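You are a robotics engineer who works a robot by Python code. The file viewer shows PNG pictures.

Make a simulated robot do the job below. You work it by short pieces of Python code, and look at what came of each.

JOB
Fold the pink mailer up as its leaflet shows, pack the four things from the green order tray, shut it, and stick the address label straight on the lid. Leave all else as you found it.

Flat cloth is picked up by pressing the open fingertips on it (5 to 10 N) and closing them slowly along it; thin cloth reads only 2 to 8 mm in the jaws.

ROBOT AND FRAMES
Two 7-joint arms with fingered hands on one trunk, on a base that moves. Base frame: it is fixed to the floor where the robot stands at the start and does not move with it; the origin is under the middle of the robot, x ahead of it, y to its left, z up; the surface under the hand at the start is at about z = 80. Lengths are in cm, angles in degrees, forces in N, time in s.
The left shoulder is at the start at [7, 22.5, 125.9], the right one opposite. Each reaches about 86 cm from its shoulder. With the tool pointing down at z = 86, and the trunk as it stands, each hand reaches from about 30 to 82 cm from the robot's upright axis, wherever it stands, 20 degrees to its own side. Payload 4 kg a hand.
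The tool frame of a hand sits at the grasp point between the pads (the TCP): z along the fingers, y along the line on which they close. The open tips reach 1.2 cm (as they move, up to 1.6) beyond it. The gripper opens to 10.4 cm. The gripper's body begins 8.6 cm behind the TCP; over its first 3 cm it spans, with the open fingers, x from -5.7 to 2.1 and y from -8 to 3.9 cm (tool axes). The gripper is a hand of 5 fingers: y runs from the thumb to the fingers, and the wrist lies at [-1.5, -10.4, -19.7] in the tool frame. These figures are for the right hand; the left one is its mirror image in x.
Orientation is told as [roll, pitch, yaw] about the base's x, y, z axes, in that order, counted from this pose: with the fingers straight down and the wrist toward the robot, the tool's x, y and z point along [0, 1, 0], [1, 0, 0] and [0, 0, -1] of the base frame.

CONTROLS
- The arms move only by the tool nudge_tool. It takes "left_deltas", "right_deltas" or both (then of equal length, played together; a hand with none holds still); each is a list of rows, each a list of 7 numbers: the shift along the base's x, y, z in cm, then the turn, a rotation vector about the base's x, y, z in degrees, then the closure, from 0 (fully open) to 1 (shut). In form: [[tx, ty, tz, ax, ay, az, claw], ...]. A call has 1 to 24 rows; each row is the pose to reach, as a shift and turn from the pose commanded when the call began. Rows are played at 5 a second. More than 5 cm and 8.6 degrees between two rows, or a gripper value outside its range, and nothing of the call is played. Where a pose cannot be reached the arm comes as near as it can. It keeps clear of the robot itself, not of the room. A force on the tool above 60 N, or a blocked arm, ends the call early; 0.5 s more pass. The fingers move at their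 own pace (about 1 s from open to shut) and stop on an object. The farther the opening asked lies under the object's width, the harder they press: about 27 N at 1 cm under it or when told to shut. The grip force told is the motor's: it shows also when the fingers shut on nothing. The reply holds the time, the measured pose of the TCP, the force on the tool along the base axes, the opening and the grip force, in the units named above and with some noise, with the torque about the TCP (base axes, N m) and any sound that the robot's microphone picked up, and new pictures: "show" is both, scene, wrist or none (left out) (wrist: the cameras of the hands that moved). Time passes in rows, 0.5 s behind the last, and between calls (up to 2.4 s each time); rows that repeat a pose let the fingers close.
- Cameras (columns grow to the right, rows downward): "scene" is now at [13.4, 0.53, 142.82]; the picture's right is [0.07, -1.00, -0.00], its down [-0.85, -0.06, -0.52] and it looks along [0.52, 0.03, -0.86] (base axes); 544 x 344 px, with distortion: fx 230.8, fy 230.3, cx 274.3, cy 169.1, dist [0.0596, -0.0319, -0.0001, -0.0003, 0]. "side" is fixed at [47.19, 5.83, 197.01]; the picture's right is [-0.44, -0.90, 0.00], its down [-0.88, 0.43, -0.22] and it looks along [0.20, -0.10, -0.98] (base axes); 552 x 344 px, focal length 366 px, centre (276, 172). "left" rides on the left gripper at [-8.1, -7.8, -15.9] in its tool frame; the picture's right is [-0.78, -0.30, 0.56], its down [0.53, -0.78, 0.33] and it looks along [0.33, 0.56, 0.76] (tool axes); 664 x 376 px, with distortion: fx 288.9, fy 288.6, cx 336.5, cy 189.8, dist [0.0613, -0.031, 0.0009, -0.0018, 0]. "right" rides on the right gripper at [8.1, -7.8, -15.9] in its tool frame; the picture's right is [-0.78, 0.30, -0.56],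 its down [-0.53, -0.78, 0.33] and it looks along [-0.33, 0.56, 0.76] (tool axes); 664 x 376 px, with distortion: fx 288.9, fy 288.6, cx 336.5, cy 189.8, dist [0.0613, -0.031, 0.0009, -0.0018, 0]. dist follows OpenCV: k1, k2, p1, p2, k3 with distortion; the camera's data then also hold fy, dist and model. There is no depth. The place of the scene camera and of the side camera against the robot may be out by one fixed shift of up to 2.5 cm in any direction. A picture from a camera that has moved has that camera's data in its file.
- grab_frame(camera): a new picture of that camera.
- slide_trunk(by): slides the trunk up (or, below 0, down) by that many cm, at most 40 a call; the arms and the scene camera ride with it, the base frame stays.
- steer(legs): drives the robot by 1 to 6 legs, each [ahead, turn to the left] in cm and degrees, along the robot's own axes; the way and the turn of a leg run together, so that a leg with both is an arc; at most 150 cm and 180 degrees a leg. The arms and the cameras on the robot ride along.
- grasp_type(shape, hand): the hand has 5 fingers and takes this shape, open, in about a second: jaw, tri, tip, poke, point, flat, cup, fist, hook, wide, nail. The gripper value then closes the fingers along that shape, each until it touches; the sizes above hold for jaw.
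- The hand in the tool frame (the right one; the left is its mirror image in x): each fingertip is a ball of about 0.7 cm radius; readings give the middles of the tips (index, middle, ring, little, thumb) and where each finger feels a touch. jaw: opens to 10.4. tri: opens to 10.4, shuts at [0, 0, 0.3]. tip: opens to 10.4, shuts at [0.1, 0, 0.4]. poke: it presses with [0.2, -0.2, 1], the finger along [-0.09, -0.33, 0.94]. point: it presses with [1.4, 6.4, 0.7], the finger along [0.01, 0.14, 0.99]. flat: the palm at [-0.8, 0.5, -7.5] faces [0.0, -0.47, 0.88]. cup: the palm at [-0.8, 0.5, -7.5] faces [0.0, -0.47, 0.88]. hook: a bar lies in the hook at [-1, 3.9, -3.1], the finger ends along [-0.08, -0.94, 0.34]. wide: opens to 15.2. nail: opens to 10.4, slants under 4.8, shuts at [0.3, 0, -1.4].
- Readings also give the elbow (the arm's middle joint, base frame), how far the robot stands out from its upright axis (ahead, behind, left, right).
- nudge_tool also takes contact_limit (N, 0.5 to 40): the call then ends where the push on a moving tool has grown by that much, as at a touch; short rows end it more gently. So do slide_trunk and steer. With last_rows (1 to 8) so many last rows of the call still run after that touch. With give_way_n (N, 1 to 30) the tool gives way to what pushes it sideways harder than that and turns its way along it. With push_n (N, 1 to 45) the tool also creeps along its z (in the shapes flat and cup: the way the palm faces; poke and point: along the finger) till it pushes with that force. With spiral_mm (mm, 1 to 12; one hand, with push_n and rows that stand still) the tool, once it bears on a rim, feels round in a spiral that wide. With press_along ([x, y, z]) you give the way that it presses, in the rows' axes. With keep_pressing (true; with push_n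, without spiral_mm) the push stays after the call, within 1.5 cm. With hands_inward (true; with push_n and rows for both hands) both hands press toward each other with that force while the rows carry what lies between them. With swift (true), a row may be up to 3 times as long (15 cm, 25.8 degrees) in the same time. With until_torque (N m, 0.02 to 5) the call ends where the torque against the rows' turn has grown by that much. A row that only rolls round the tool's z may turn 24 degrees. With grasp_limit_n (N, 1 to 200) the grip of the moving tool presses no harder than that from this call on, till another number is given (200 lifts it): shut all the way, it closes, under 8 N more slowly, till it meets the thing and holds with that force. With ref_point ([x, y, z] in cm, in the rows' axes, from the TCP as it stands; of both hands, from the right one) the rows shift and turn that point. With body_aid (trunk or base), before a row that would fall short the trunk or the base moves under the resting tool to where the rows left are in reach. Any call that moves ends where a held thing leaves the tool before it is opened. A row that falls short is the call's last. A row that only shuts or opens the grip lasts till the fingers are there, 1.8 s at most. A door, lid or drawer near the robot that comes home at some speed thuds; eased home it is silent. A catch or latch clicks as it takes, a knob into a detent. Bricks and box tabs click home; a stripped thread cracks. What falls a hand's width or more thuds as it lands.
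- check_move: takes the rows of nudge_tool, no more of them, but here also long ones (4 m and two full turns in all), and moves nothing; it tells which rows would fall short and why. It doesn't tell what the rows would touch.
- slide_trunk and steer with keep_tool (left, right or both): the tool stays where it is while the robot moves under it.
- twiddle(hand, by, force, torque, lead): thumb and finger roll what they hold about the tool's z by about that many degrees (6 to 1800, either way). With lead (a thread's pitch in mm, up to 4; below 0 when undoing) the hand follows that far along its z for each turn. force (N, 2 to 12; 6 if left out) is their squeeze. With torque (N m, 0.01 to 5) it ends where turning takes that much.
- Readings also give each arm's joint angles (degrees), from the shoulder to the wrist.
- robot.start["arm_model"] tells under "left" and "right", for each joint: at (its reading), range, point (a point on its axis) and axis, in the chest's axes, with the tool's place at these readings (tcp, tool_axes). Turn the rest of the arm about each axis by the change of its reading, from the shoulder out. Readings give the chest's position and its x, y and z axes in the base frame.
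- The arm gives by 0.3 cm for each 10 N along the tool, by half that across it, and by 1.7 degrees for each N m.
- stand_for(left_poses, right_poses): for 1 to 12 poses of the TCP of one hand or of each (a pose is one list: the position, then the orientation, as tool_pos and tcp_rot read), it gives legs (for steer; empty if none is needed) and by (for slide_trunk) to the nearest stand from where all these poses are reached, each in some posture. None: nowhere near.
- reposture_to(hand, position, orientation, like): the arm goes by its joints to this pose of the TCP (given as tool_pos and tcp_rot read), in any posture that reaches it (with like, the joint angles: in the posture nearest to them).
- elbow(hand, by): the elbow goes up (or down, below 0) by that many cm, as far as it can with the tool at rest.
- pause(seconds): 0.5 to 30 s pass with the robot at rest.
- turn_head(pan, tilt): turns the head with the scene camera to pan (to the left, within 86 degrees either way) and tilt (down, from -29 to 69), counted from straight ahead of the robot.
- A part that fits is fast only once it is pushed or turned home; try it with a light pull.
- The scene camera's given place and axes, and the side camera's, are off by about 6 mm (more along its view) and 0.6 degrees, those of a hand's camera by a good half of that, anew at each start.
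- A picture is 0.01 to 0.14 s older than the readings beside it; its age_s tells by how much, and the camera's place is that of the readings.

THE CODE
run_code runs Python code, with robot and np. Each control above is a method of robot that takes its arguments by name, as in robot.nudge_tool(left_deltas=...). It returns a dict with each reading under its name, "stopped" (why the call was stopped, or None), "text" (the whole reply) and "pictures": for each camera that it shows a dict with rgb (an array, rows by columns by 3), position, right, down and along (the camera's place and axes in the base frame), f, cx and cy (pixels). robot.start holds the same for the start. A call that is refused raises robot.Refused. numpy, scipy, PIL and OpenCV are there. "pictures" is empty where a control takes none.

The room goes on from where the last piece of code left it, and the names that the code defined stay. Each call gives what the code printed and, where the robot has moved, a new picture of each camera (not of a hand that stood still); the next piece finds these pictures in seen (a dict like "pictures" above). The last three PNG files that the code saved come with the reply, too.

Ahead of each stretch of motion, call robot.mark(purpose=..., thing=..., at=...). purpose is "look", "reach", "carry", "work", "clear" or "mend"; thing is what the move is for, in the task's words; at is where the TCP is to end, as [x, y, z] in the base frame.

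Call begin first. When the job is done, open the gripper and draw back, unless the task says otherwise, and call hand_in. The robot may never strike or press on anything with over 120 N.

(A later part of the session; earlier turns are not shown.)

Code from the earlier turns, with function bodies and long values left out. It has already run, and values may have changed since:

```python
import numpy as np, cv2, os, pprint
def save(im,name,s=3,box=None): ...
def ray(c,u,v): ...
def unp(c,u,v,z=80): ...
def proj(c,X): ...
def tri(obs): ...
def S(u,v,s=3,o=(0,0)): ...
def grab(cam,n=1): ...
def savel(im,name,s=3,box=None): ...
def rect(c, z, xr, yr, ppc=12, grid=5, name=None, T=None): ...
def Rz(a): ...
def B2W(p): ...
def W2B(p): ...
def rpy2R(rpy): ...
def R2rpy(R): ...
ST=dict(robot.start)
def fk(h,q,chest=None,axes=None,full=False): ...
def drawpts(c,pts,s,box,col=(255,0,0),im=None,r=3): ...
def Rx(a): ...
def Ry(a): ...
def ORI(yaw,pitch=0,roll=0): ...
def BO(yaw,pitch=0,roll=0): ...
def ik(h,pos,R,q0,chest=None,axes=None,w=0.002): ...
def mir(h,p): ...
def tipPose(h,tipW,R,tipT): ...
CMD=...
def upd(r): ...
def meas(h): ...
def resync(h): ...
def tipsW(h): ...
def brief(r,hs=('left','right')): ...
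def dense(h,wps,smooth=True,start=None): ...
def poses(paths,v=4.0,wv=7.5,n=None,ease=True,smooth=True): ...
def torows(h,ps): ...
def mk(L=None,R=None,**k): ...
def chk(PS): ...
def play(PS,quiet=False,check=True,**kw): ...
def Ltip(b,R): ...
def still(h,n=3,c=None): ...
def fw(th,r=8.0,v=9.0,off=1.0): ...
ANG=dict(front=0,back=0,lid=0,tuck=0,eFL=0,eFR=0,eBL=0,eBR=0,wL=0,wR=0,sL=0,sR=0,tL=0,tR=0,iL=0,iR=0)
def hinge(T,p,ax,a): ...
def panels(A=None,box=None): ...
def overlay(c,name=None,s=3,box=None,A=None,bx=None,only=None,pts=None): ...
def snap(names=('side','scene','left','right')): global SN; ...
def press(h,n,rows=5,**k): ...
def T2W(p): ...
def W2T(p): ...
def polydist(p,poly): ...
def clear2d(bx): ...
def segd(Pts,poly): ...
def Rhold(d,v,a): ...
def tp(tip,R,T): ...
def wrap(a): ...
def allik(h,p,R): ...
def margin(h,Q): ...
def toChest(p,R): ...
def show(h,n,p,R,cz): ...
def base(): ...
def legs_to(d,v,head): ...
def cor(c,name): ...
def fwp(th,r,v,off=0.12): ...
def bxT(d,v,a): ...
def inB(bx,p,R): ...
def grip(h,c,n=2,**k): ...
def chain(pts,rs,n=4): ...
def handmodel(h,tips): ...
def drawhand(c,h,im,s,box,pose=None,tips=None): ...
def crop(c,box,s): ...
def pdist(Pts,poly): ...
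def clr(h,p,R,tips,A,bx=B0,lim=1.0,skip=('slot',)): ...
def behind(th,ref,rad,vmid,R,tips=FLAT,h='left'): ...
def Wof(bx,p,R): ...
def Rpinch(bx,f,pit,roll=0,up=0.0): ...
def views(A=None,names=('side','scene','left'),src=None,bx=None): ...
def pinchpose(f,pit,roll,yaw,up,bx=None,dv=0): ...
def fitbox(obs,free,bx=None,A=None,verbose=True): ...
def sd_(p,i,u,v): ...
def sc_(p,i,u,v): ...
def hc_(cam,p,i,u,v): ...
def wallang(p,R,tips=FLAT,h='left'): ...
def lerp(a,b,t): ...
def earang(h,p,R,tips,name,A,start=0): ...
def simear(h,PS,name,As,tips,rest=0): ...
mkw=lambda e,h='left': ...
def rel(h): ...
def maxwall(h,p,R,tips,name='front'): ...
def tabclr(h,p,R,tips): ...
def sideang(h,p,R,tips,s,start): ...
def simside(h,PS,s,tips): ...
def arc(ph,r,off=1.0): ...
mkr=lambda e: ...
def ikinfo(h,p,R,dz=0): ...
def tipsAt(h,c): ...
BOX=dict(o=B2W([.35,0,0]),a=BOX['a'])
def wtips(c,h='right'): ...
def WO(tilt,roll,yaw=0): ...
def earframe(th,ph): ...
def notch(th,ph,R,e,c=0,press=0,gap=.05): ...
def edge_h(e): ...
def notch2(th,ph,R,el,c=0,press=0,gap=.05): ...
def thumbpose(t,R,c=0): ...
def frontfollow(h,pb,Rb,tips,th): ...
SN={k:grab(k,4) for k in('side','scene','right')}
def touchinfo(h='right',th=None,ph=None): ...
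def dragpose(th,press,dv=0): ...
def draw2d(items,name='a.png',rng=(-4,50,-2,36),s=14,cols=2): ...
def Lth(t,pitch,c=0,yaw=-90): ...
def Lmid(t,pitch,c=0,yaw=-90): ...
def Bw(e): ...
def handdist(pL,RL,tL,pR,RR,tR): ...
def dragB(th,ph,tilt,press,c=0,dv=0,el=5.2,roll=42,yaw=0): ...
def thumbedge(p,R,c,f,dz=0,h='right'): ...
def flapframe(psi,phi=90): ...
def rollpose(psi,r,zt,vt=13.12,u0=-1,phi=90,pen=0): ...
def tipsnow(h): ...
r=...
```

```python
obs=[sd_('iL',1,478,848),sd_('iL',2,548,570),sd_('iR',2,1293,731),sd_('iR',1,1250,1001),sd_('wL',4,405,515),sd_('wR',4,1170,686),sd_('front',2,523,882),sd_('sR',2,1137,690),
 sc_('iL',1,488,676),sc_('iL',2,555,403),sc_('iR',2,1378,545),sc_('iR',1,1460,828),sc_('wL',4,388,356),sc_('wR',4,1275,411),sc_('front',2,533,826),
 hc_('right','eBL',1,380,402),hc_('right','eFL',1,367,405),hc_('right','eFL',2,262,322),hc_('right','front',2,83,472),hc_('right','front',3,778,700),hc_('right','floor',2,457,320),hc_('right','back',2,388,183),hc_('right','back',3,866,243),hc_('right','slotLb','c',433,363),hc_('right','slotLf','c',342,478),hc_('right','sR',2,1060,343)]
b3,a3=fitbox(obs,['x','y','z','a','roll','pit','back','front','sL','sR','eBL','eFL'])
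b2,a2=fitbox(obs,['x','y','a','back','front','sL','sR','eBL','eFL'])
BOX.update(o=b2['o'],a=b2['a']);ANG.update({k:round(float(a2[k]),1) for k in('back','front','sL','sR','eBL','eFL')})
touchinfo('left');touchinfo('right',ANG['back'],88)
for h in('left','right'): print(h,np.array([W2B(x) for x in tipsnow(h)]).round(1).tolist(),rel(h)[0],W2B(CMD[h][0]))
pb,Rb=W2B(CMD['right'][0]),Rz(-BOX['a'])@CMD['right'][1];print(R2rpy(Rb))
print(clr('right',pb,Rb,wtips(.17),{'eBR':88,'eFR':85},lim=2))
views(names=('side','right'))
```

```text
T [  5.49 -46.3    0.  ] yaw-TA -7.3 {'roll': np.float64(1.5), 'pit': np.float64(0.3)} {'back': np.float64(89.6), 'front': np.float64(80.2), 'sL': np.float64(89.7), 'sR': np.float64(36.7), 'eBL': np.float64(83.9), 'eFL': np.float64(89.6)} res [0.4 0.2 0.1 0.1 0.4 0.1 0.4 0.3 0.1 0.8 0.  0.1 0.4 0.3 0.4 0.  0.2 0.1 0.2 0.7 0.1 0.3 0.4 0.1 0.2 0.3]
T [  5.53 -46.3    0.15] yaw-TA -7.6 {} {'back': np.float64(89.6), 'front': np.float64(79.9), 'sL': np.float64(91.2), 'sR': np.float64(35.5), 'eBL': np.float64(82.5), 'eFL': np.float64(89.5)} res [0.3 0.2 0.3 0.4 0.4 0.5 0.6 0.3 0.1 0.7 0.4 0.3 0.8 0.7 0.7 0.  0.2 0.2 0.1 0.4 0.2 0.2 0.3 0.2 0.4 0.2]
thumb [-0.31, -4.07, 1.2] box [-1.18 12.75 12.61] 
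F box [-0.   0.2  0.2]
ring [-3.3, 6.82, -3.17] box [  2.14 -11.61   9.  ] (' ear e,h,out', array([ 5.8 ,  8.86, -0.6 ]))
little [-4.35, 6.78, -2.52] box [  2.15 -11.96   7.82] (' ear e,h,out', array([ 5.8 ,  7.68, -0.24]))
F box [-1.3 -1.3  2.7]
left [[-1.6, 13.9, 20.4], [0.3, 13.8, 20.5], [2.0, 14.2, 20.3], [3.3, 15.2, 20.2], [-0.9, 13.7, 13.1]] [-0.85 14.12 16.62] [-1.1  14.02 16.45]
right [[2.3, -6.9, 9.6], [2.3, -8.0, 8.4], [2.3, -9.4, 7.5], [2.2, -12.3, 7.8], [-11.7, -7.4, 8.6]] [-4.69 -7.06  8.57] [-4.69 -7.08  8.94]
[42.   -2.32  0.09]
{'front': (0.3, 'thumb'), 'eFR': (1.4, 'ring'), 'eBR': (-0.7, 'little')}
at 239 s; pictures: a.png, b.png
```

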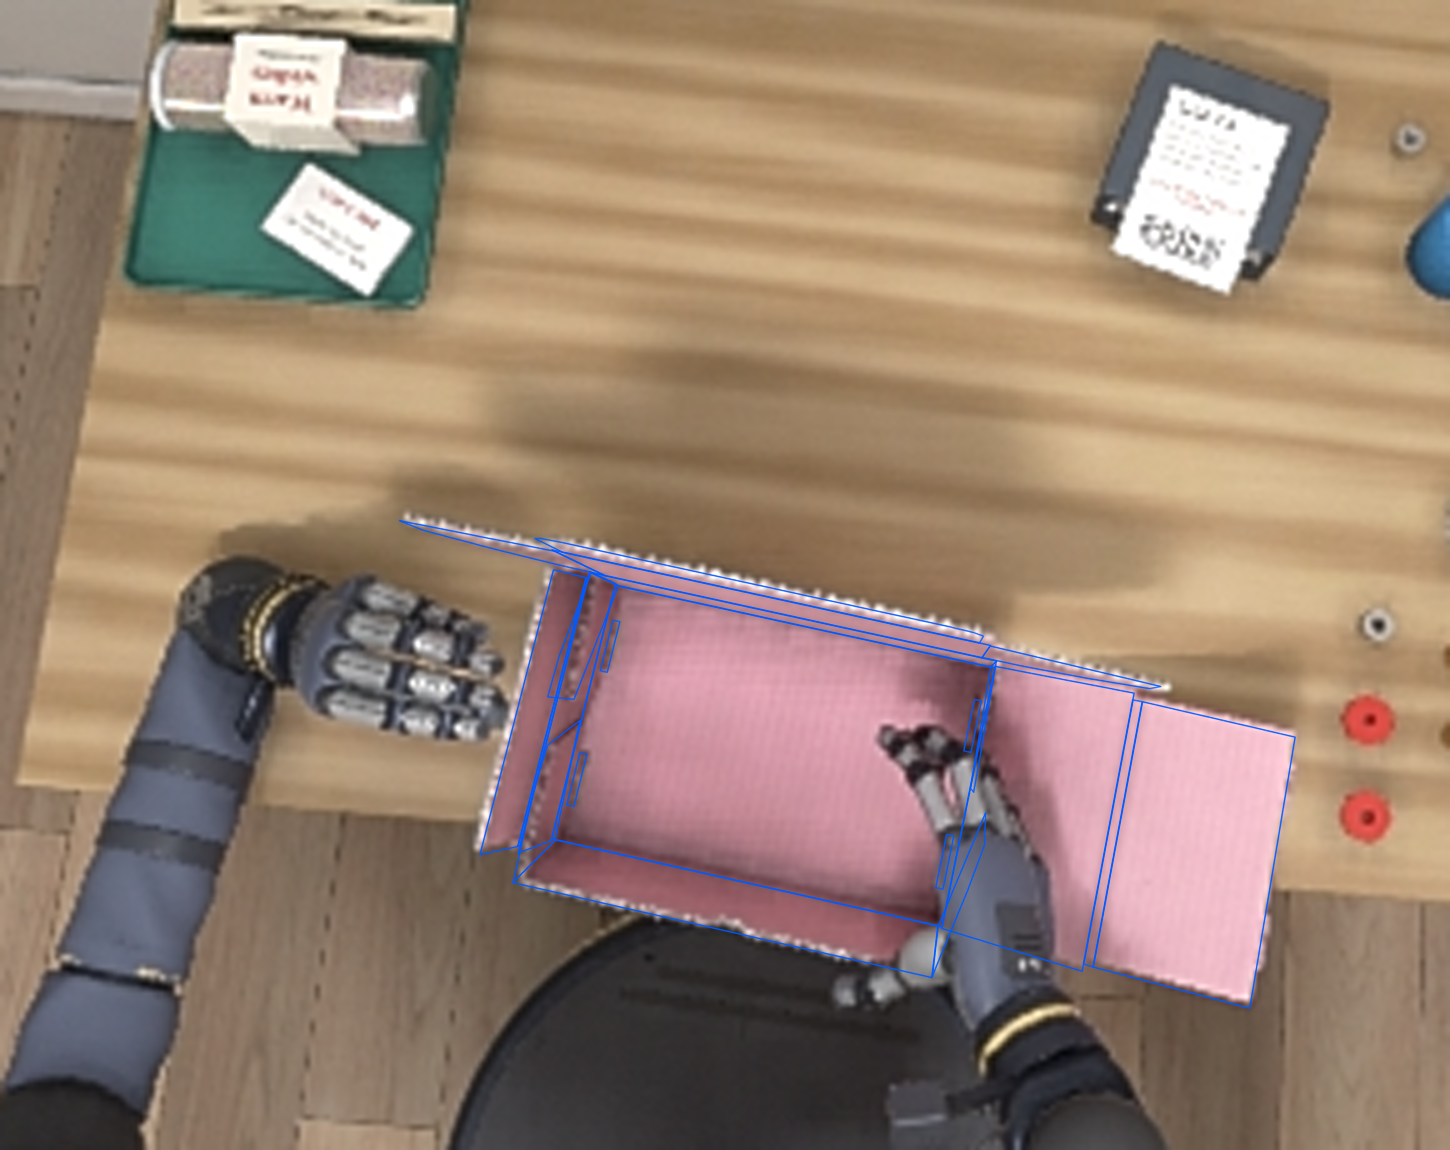

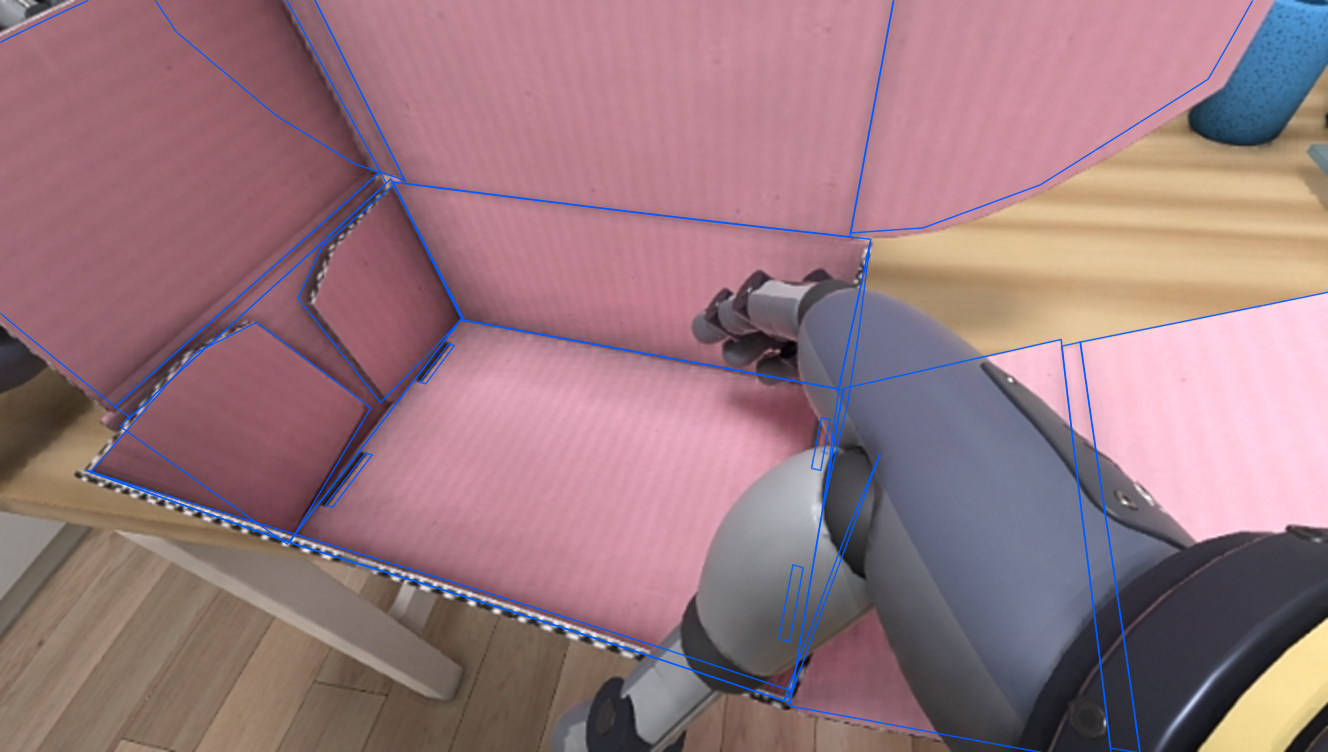

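```python
print(ST['right_tool_pos'],CMD['right'][0],ST['chest position'])
def ringpose(ring,tilt,c,roll=42): R=WO(tilt,roll);return (np.array(ring,float)-R@wtips(c)[2],R,c)
pb,Rb=rel('right');print('now',np.round(thumbedge(pb,Rb,.17,80),2),(pb+Rb@wtips(.17)[2]).round(2))
for t in (2,4,6):
  for c in (.22,.25,.28,.31):
    p,R,c=ringpose((2.6,-9.7,7.55),t,c)
    print(t,c,p.round(2),np.round(thumbedge(p,R,c,87.5),2),(p+R@wtips(c)[4]).round(1),clr('right',p,R,wtips(c),{'front':87.5,'eBR':92,'eFR':86},lim=1))
```

```text
[42.09, 12.07, 88.72] [42.08 12.06 89.09] [17.12, 38.73, 124.03]
now [ 2.25  0.35 29.68] [ 2.45 -9.63  7.52]
2 0.22 [-4.13 -7.3   8.87] [ 2.32  0.77 26.2 ] [-10.8  -7.4   8.8] {'front': (0.5, 'thumb'), 'eBR': (-0.6, 'ring')}
2 0.25 [-3.89 -7.42  9.01] [ 2.02  0.43 24.04] [-10.3  -7.5   8.9] {'front': (0.2, 'thumb'), 'eBR': (-0.6, 'ring')}
2 0.28 [-3.65 -7.54  9.14] [ 1.75  0.07 21.88] [-9.8 -7.5  8.9] {'front': (-0.2, 'thumb'), 'eBR': (-0.6, 'ring')}
2 0.31 [-3.41 -7.65  9.28] [ 1.51 -0.32 19.71] [-9.3 -7.5  9. ] {'front': (-0.4, 'thumb'), 'eBR': (-0.6, 'ring')}
4 0.22 [-4.17 -7.3   8.63] [ 2.7   0.69 24.2 ] [-10.8  -7.4   8.4] {'front': (0.4, 'thumb'), 'eBR': (-0.6, 'ring')}
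4 0.25 [-3.94 -7.42  8.78] [ 2.4   0.36 22.04] [-10.3  -7.5   8.4] {'front': (0.1, 'thumb'), 'eBR': (-0.6, 'ring')}
4 0.28 [-3.7  -7.54  8.93] [ 2.13  0.01 19.88] [-9.9 -7.5  8.5] {'front': (-0.2, 'thumb'), 'eBR': (-0.6, 'ring')}
4 0.31 [-3.47 -7.65  9.07] [ 1.9  -0.36 17.71] [-9.4 -7.5  8.6] {'front': (-0.6, 'thumb'), 'eBR': (-0.6, 'ring')}
6 0.22 [-4.21 -7.3   8.39] [ 3.08  0.62 22.2 ] [-10.8  -7.4   7.9] {'front': (0.2, 'thumb'), 'eBR': (-0.6, 'ring')}
6 0.25 [-3.98 -7.42  8.55] [ 2.79  0.3  20.04] [-10.4  -7.5   8. ] {'front': (0.0, 'thumb'), 'eBR': (-0.6, 'ring')}
6 0.28 [-3.75 -7.54  8.7 ] [ 2.52 -0.03 17.88] [-9.9 -7.5  8.1] {'front': (-0.3, 'thumb'), 'eBR': (-0.6, 'ring')}
6 0.31 [-3.52 -7.65  8.86] [ 2.29 -0.38 15.71] [-9.4 -7.5  8.1] {'front': (-0.6, 'thumb'), 'eBR': (-0.6, 'ring')}
at 239 s; pictures: none, as the robot has not moved
```

```python
resync('right');CMD['right'][0]=CMD['right'][0]-[0,0,.05]
tg=Bw([ringpose((2.65,-9.65,7.25),4,.275)])[0]
robot.mark(purpose='work',thing='front wall of the pink mailer',at=tg[0].tolist())
rows=[lerp(CMD['right'],tg,t) for t in(.34,.67,1,1,1)]
r=play({'right':rows})
touchinfo('right',88,88);touchinfo('left');print(ST['right_fingertips'],ST['left_fingertips'])
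ANG.update(front=87.5,sL=90,eBL=89)
snap();views(names=('side','scene','right'))
print(robot.check_move(right_deltas=still('right',1))['text'])
```

```text
5 rows: every row is in reach
 > left_mean force: [0.37, 0.48, 0.0]
 > left_touch: [-, -, -, -, [-0.38, -4.21, 1.26]]
 > right_mean force: [-0.08, -1.02, 3.84]
 > right_touch: [-, -, [-3.1, 5.63, -2.09], [-4.16, 5.33, -1.34], [0.07, -3.69, 0.51]]
 > right joints allow a turn about the tool's z of: [40.0, -40.0]
right pos [42.54, 11.03, 89.15] B [-3.7 -7.6  9. ] rot [41.9, -4.1, -37.7] F [1.6, -2.5, 4.6] w 8.75 g 2.4 q [-24, 15, -8, 135, 30, -55, 30]
ring [-3.1, 5.63, -2.09] box [  1.98 -11.27   8.89] (' ear e,h,out', array([ 6.19,  8.58, -0.94]))
little [-4.16, 5.33, -1.34] box [  1.78 -11.56   7.6 ] (' ear e,h,out', array([ 6.36,  7.29, -0.66]))
thumb [0.07, -3.69, 0.51] box [-7.35 -7.23  8.4 ] (' ear e,h,out', array([15.36,  7.77, -5.3 ]))
F box [ 2.8 -1.   4.6]
thumb [-0.38, -4.21, 1.26] box [-1.23 12.73 12.46] 
F box [ 0.2  1.2 -0.2]
[[0.63, 4.6, 0.44], [-1.1, 5.02, 0.4], [-2.51, 4.82, -0.05], [-4.57, 5.22, -1.59], [0.12, -4.37, 0.42]] [[-0.68, 3.78, 0.44], [1.13, 3.81, 0.43], [2.83, 3.67, 0.02], [4.15, 3.6, -1.05], [-0.03, -3.76, 0.27]]
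every row is in reach
right fingertips at the last pose, as now bent (base frame): [[47.6, 7.9, 89.7], [47.0, 6.9, 88.5], [46.5, 5.7, 87.8], [44.4, 3.6, 87.8], [37.9, 14.9, 88.5]]
at 242 s; pictures: scene, right, side, a.png, b.png, c.png
```

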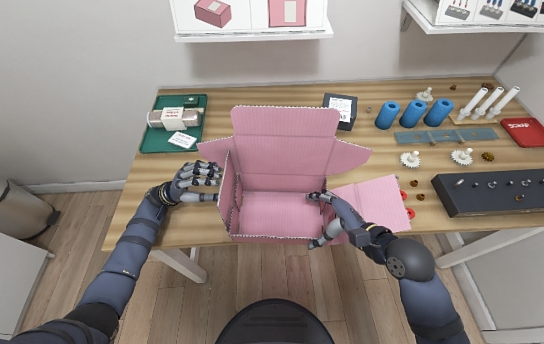

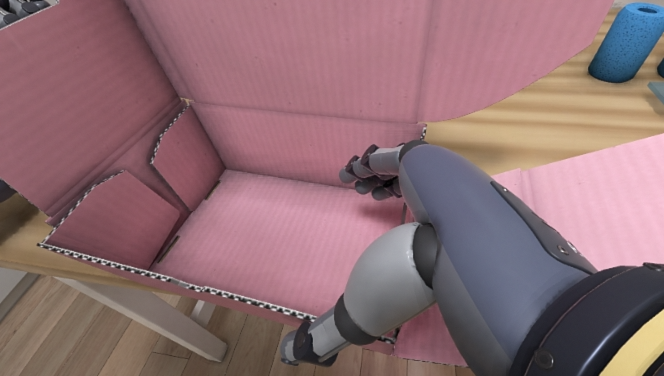

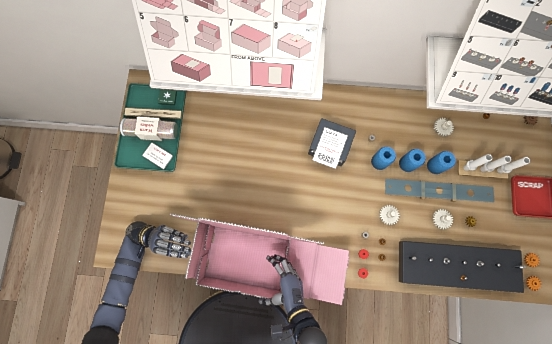

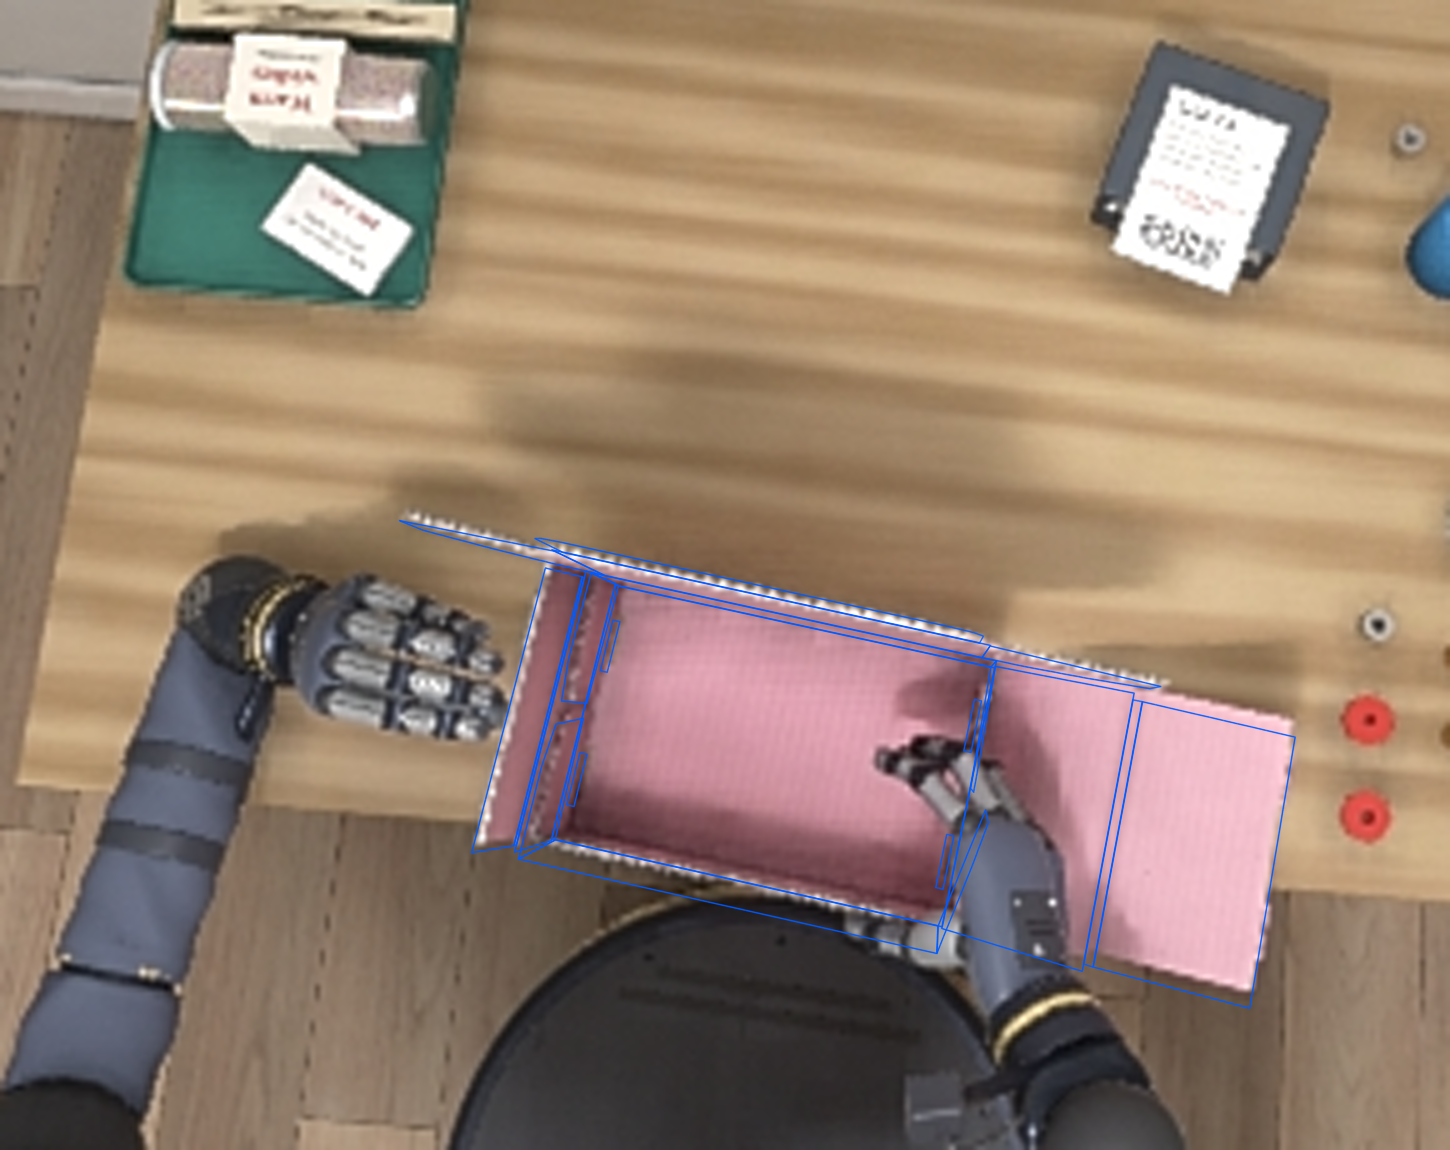

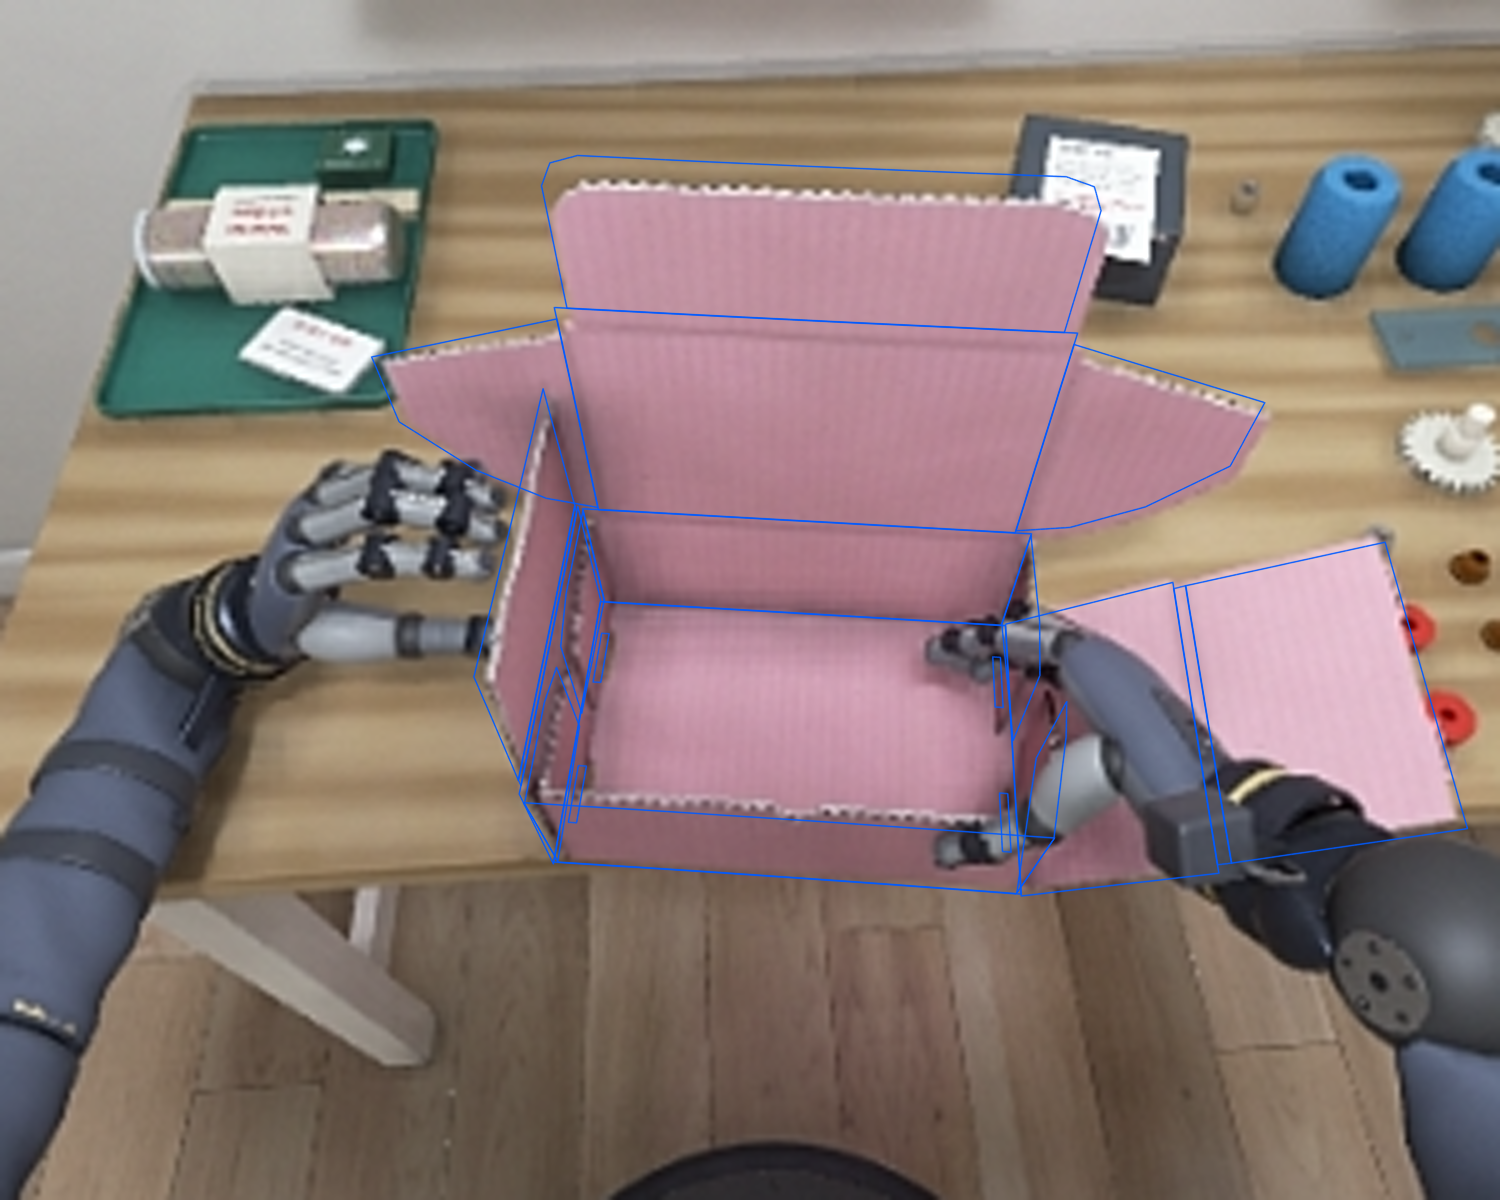

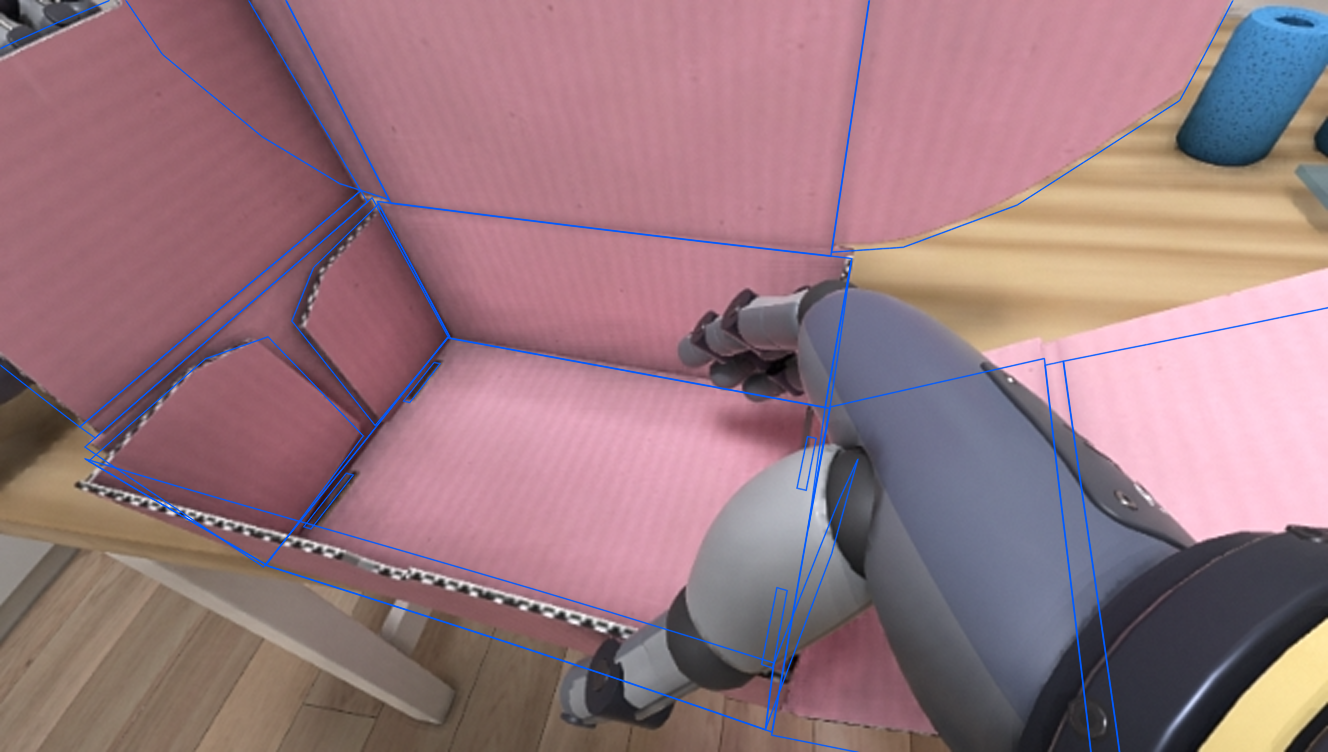

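```python
r=upd(robot.pause(seconds=1.0))
print(r['time'],r['left_gripper_width'],np.array(r['left_fingertips'])[:,1],r['right_gripper_width'],r['right_grasp_force'],np.array(r['right_fingertips'])[:,1],r['right_wrist_force'],r['left_wrist_force'])
touchinfo('right',88,88);touchinfo('left');print(rel('right')[0],W2B(CMD['right'][0]))
snap();views(names=('side','scene','right'))
```

```text
242.6 6.04 [ 3.78  3.81  3.67  3.6  -3.69] 8.67 0.6 [ 4.73  4.85  4.43  5.01 -5.13] [-0.3, -0.6, 2.6] [-0.5, 0.6, 0.0]
ring [-3.19, 5.44, -1.86] box [  1.77 -11.2    8.55] (' ear e,h,out', array([ 6.39,  8.23, -1.02]))
little [-4.71, 3.29, -4.1] box [ -0.4  -13.84   9.04] (' ear e,h,out', array([8.67, 8.65, 1.54]))
thumb [-0.02, -4.31, -1.87] box [-8.12 -8.92 10.  ] (' ear e,h,out', array([16.24,  9.34, -3.65]))
F box [ 0.1 -0.7  2.6]
thumb [-0.28, -4.25, 1.2] box [-1.15 12.76 12.41] 
F box [-0.8  0.2  0. ]
[-3.73 -7.62  8.93] [-3.69 -7.47  8.6 ]
at 243 s; pictures: scene, right, side, a.png, b.png, c.png
```

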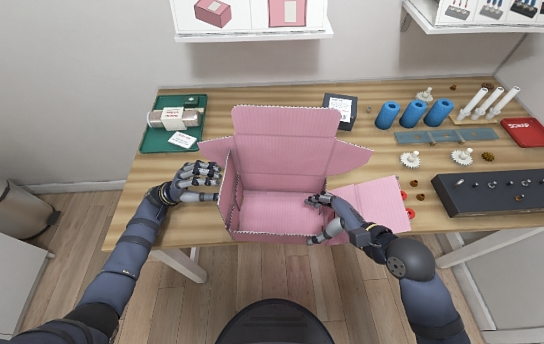

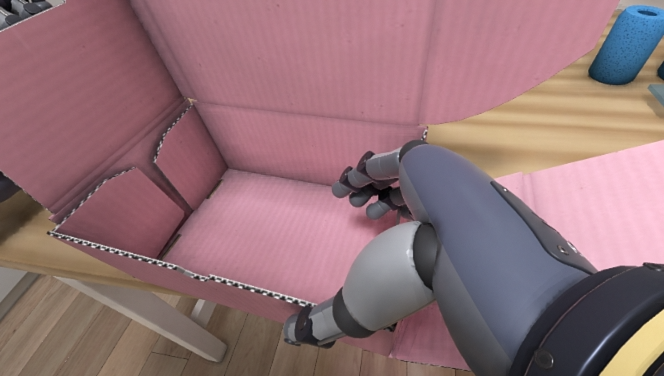

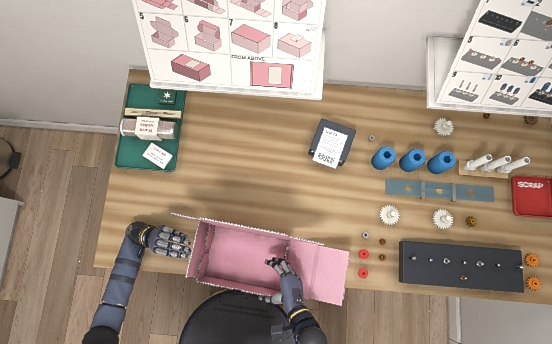

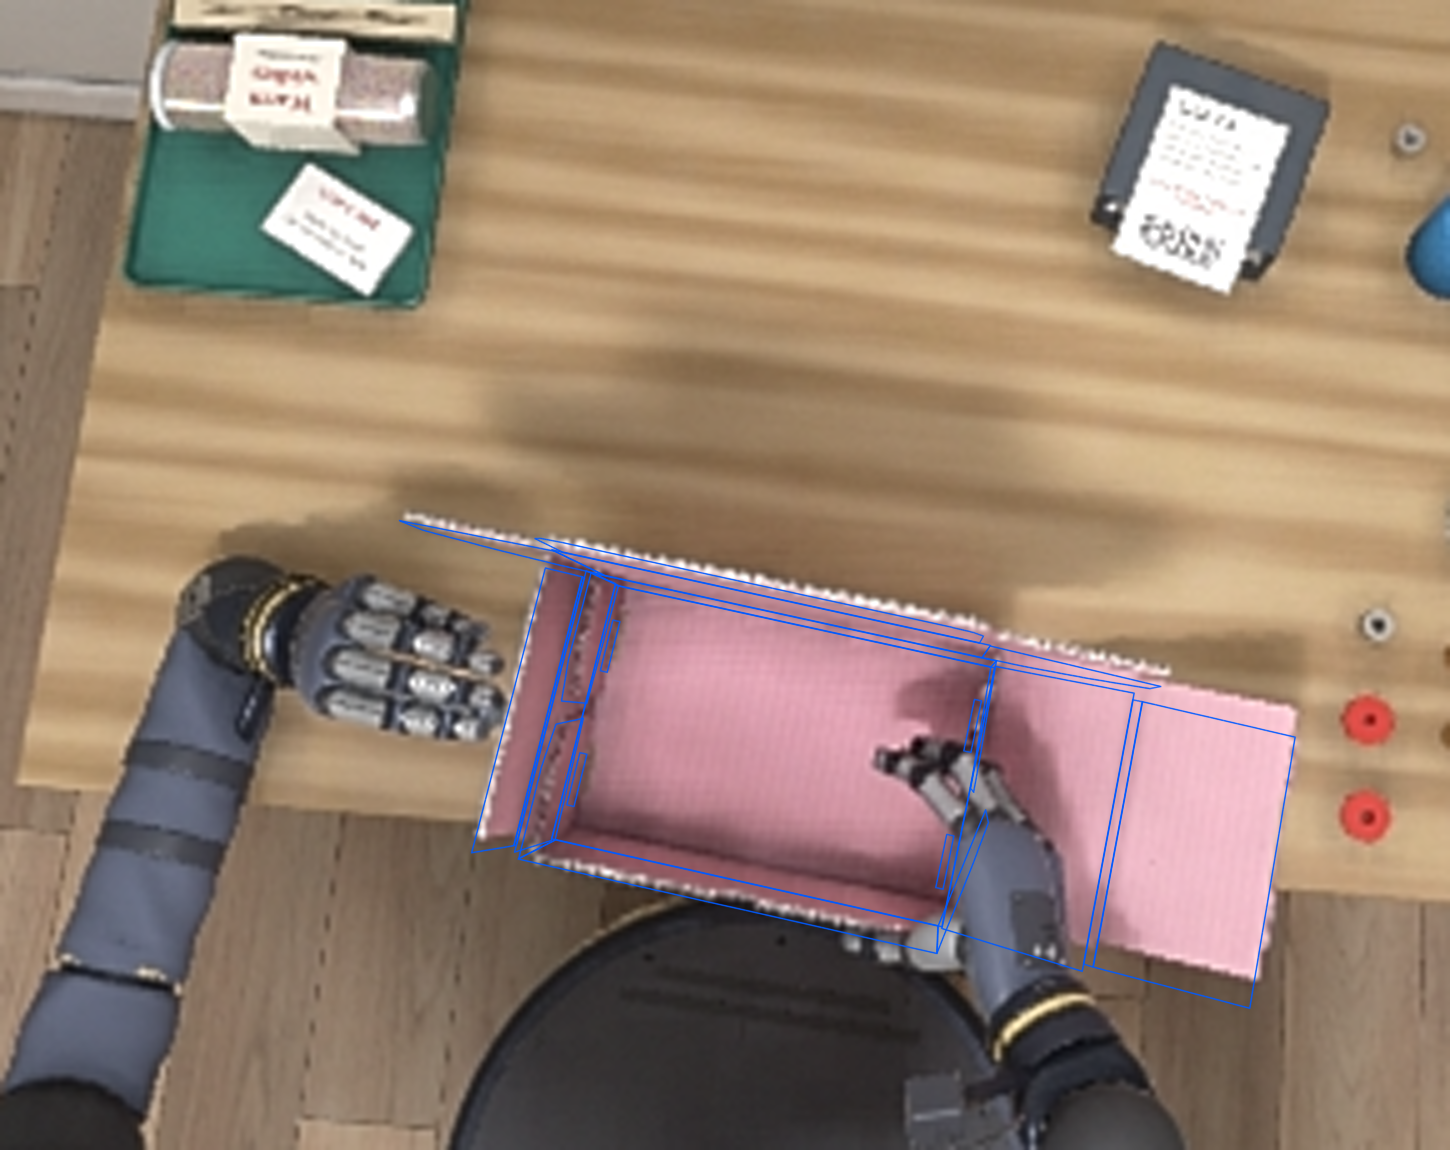

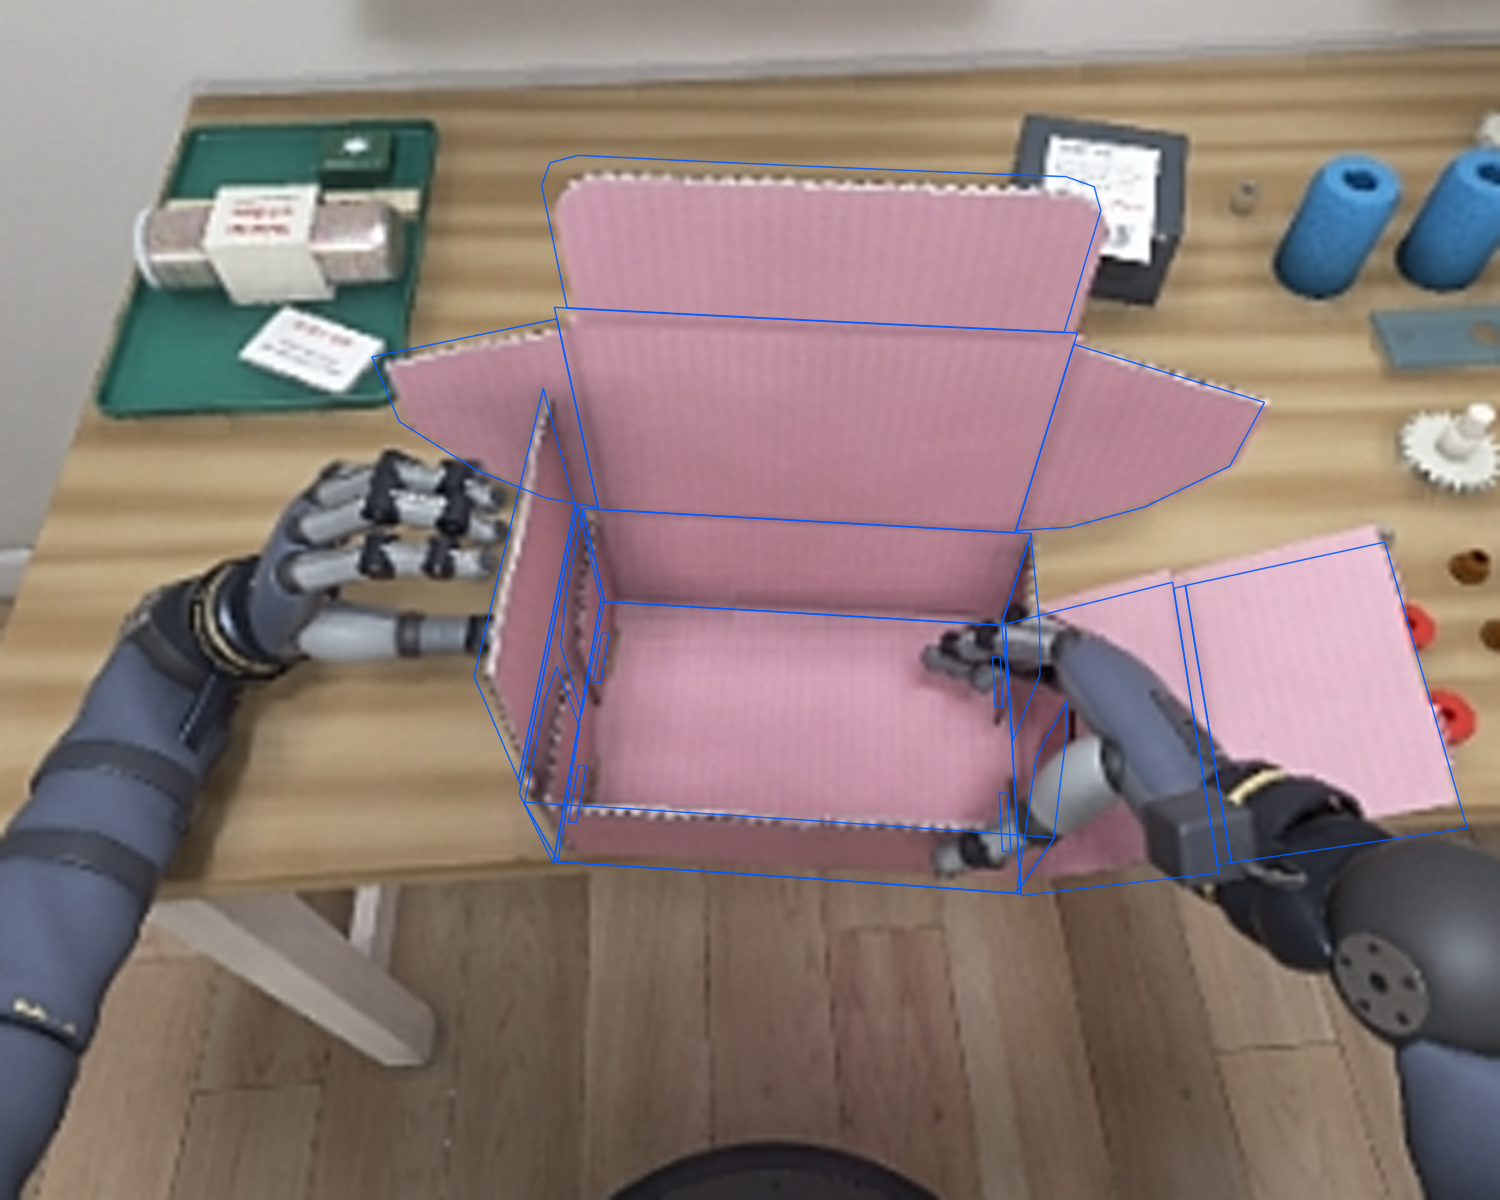

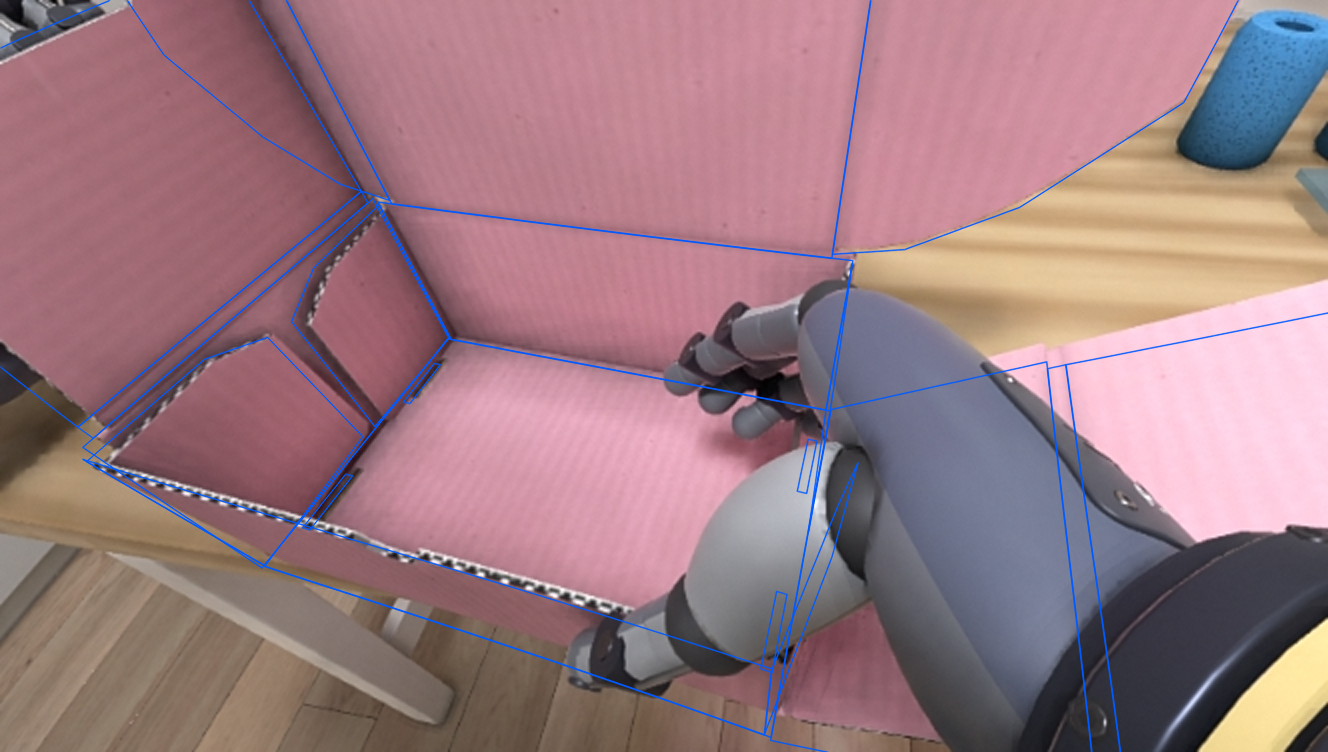

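```python
robot.mark(purpose='work',thing='front and back wall of the pink mailer (hold)',at=CMD['right'][0].tolist())
r=upd(robot.grasp_type(shape='jaw',hand='right'));CMD['right'][2]=0;brief(r,['right'])
print(r['time'],r['left_gripper_width'],np.array(r['left_fingertips'])[:,1],r['right_fingertips'])
touchinfo('right',88,88);touchinfo('left');print(rel('right')[0],W2B(CMD['right'][0]))
snap();views(names=('side','scene','right'))
```

```text
> left_touch: [-, -, -, -, [-0.05, -4.04, 1.08]]
 > right_touch: [-, -, [-3.22, 5.9, -1.92], [-4.14, 5.54, -1.46], -]
right pos [42.47, 11.07, 89.1] B [-3.8 -7.6  8.9] rot [42.1, -4.0, -37.8] F [-0.7, 0.5, 3.5] w 10.18 g 0.1 q [-24, 14, -8, 135, 30, -55, 30]
243.4 5.76 [ 3.78  3.81  3.67  3.6  -3.75] [[0.61, 5.81, 0.33], [-1.1, 5.8, 0.39], [-2.64, 5.71, 0.05], [-4.37, 5.5, -1.81], [0.0, -5.82, 0.13]]
ring [-3.22, 5.9, -1.92] box [  2.18 -11.27   8.63] (' ear e,h,out', array([ 5.98,  8.32, -0.94]))
little [-4.14, 5.54, -1.46] box [  1.89 -11.64   7.65] (' ear e,h,out', array([ 6.25,  7.33, -0.58]))
F box [-0.9 -0.   3.5]
thumb [-0.05, -4.04, 1.08] box [-0.93 12.84 12.63] 
F box [ 0.3  0.6 -0.5]
[-3.77 -7.62  8.95] [-3.69 -7.47  8.6 ]
at 244 s; pictures: scene, right, side, a.png, b.png, c.png
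```

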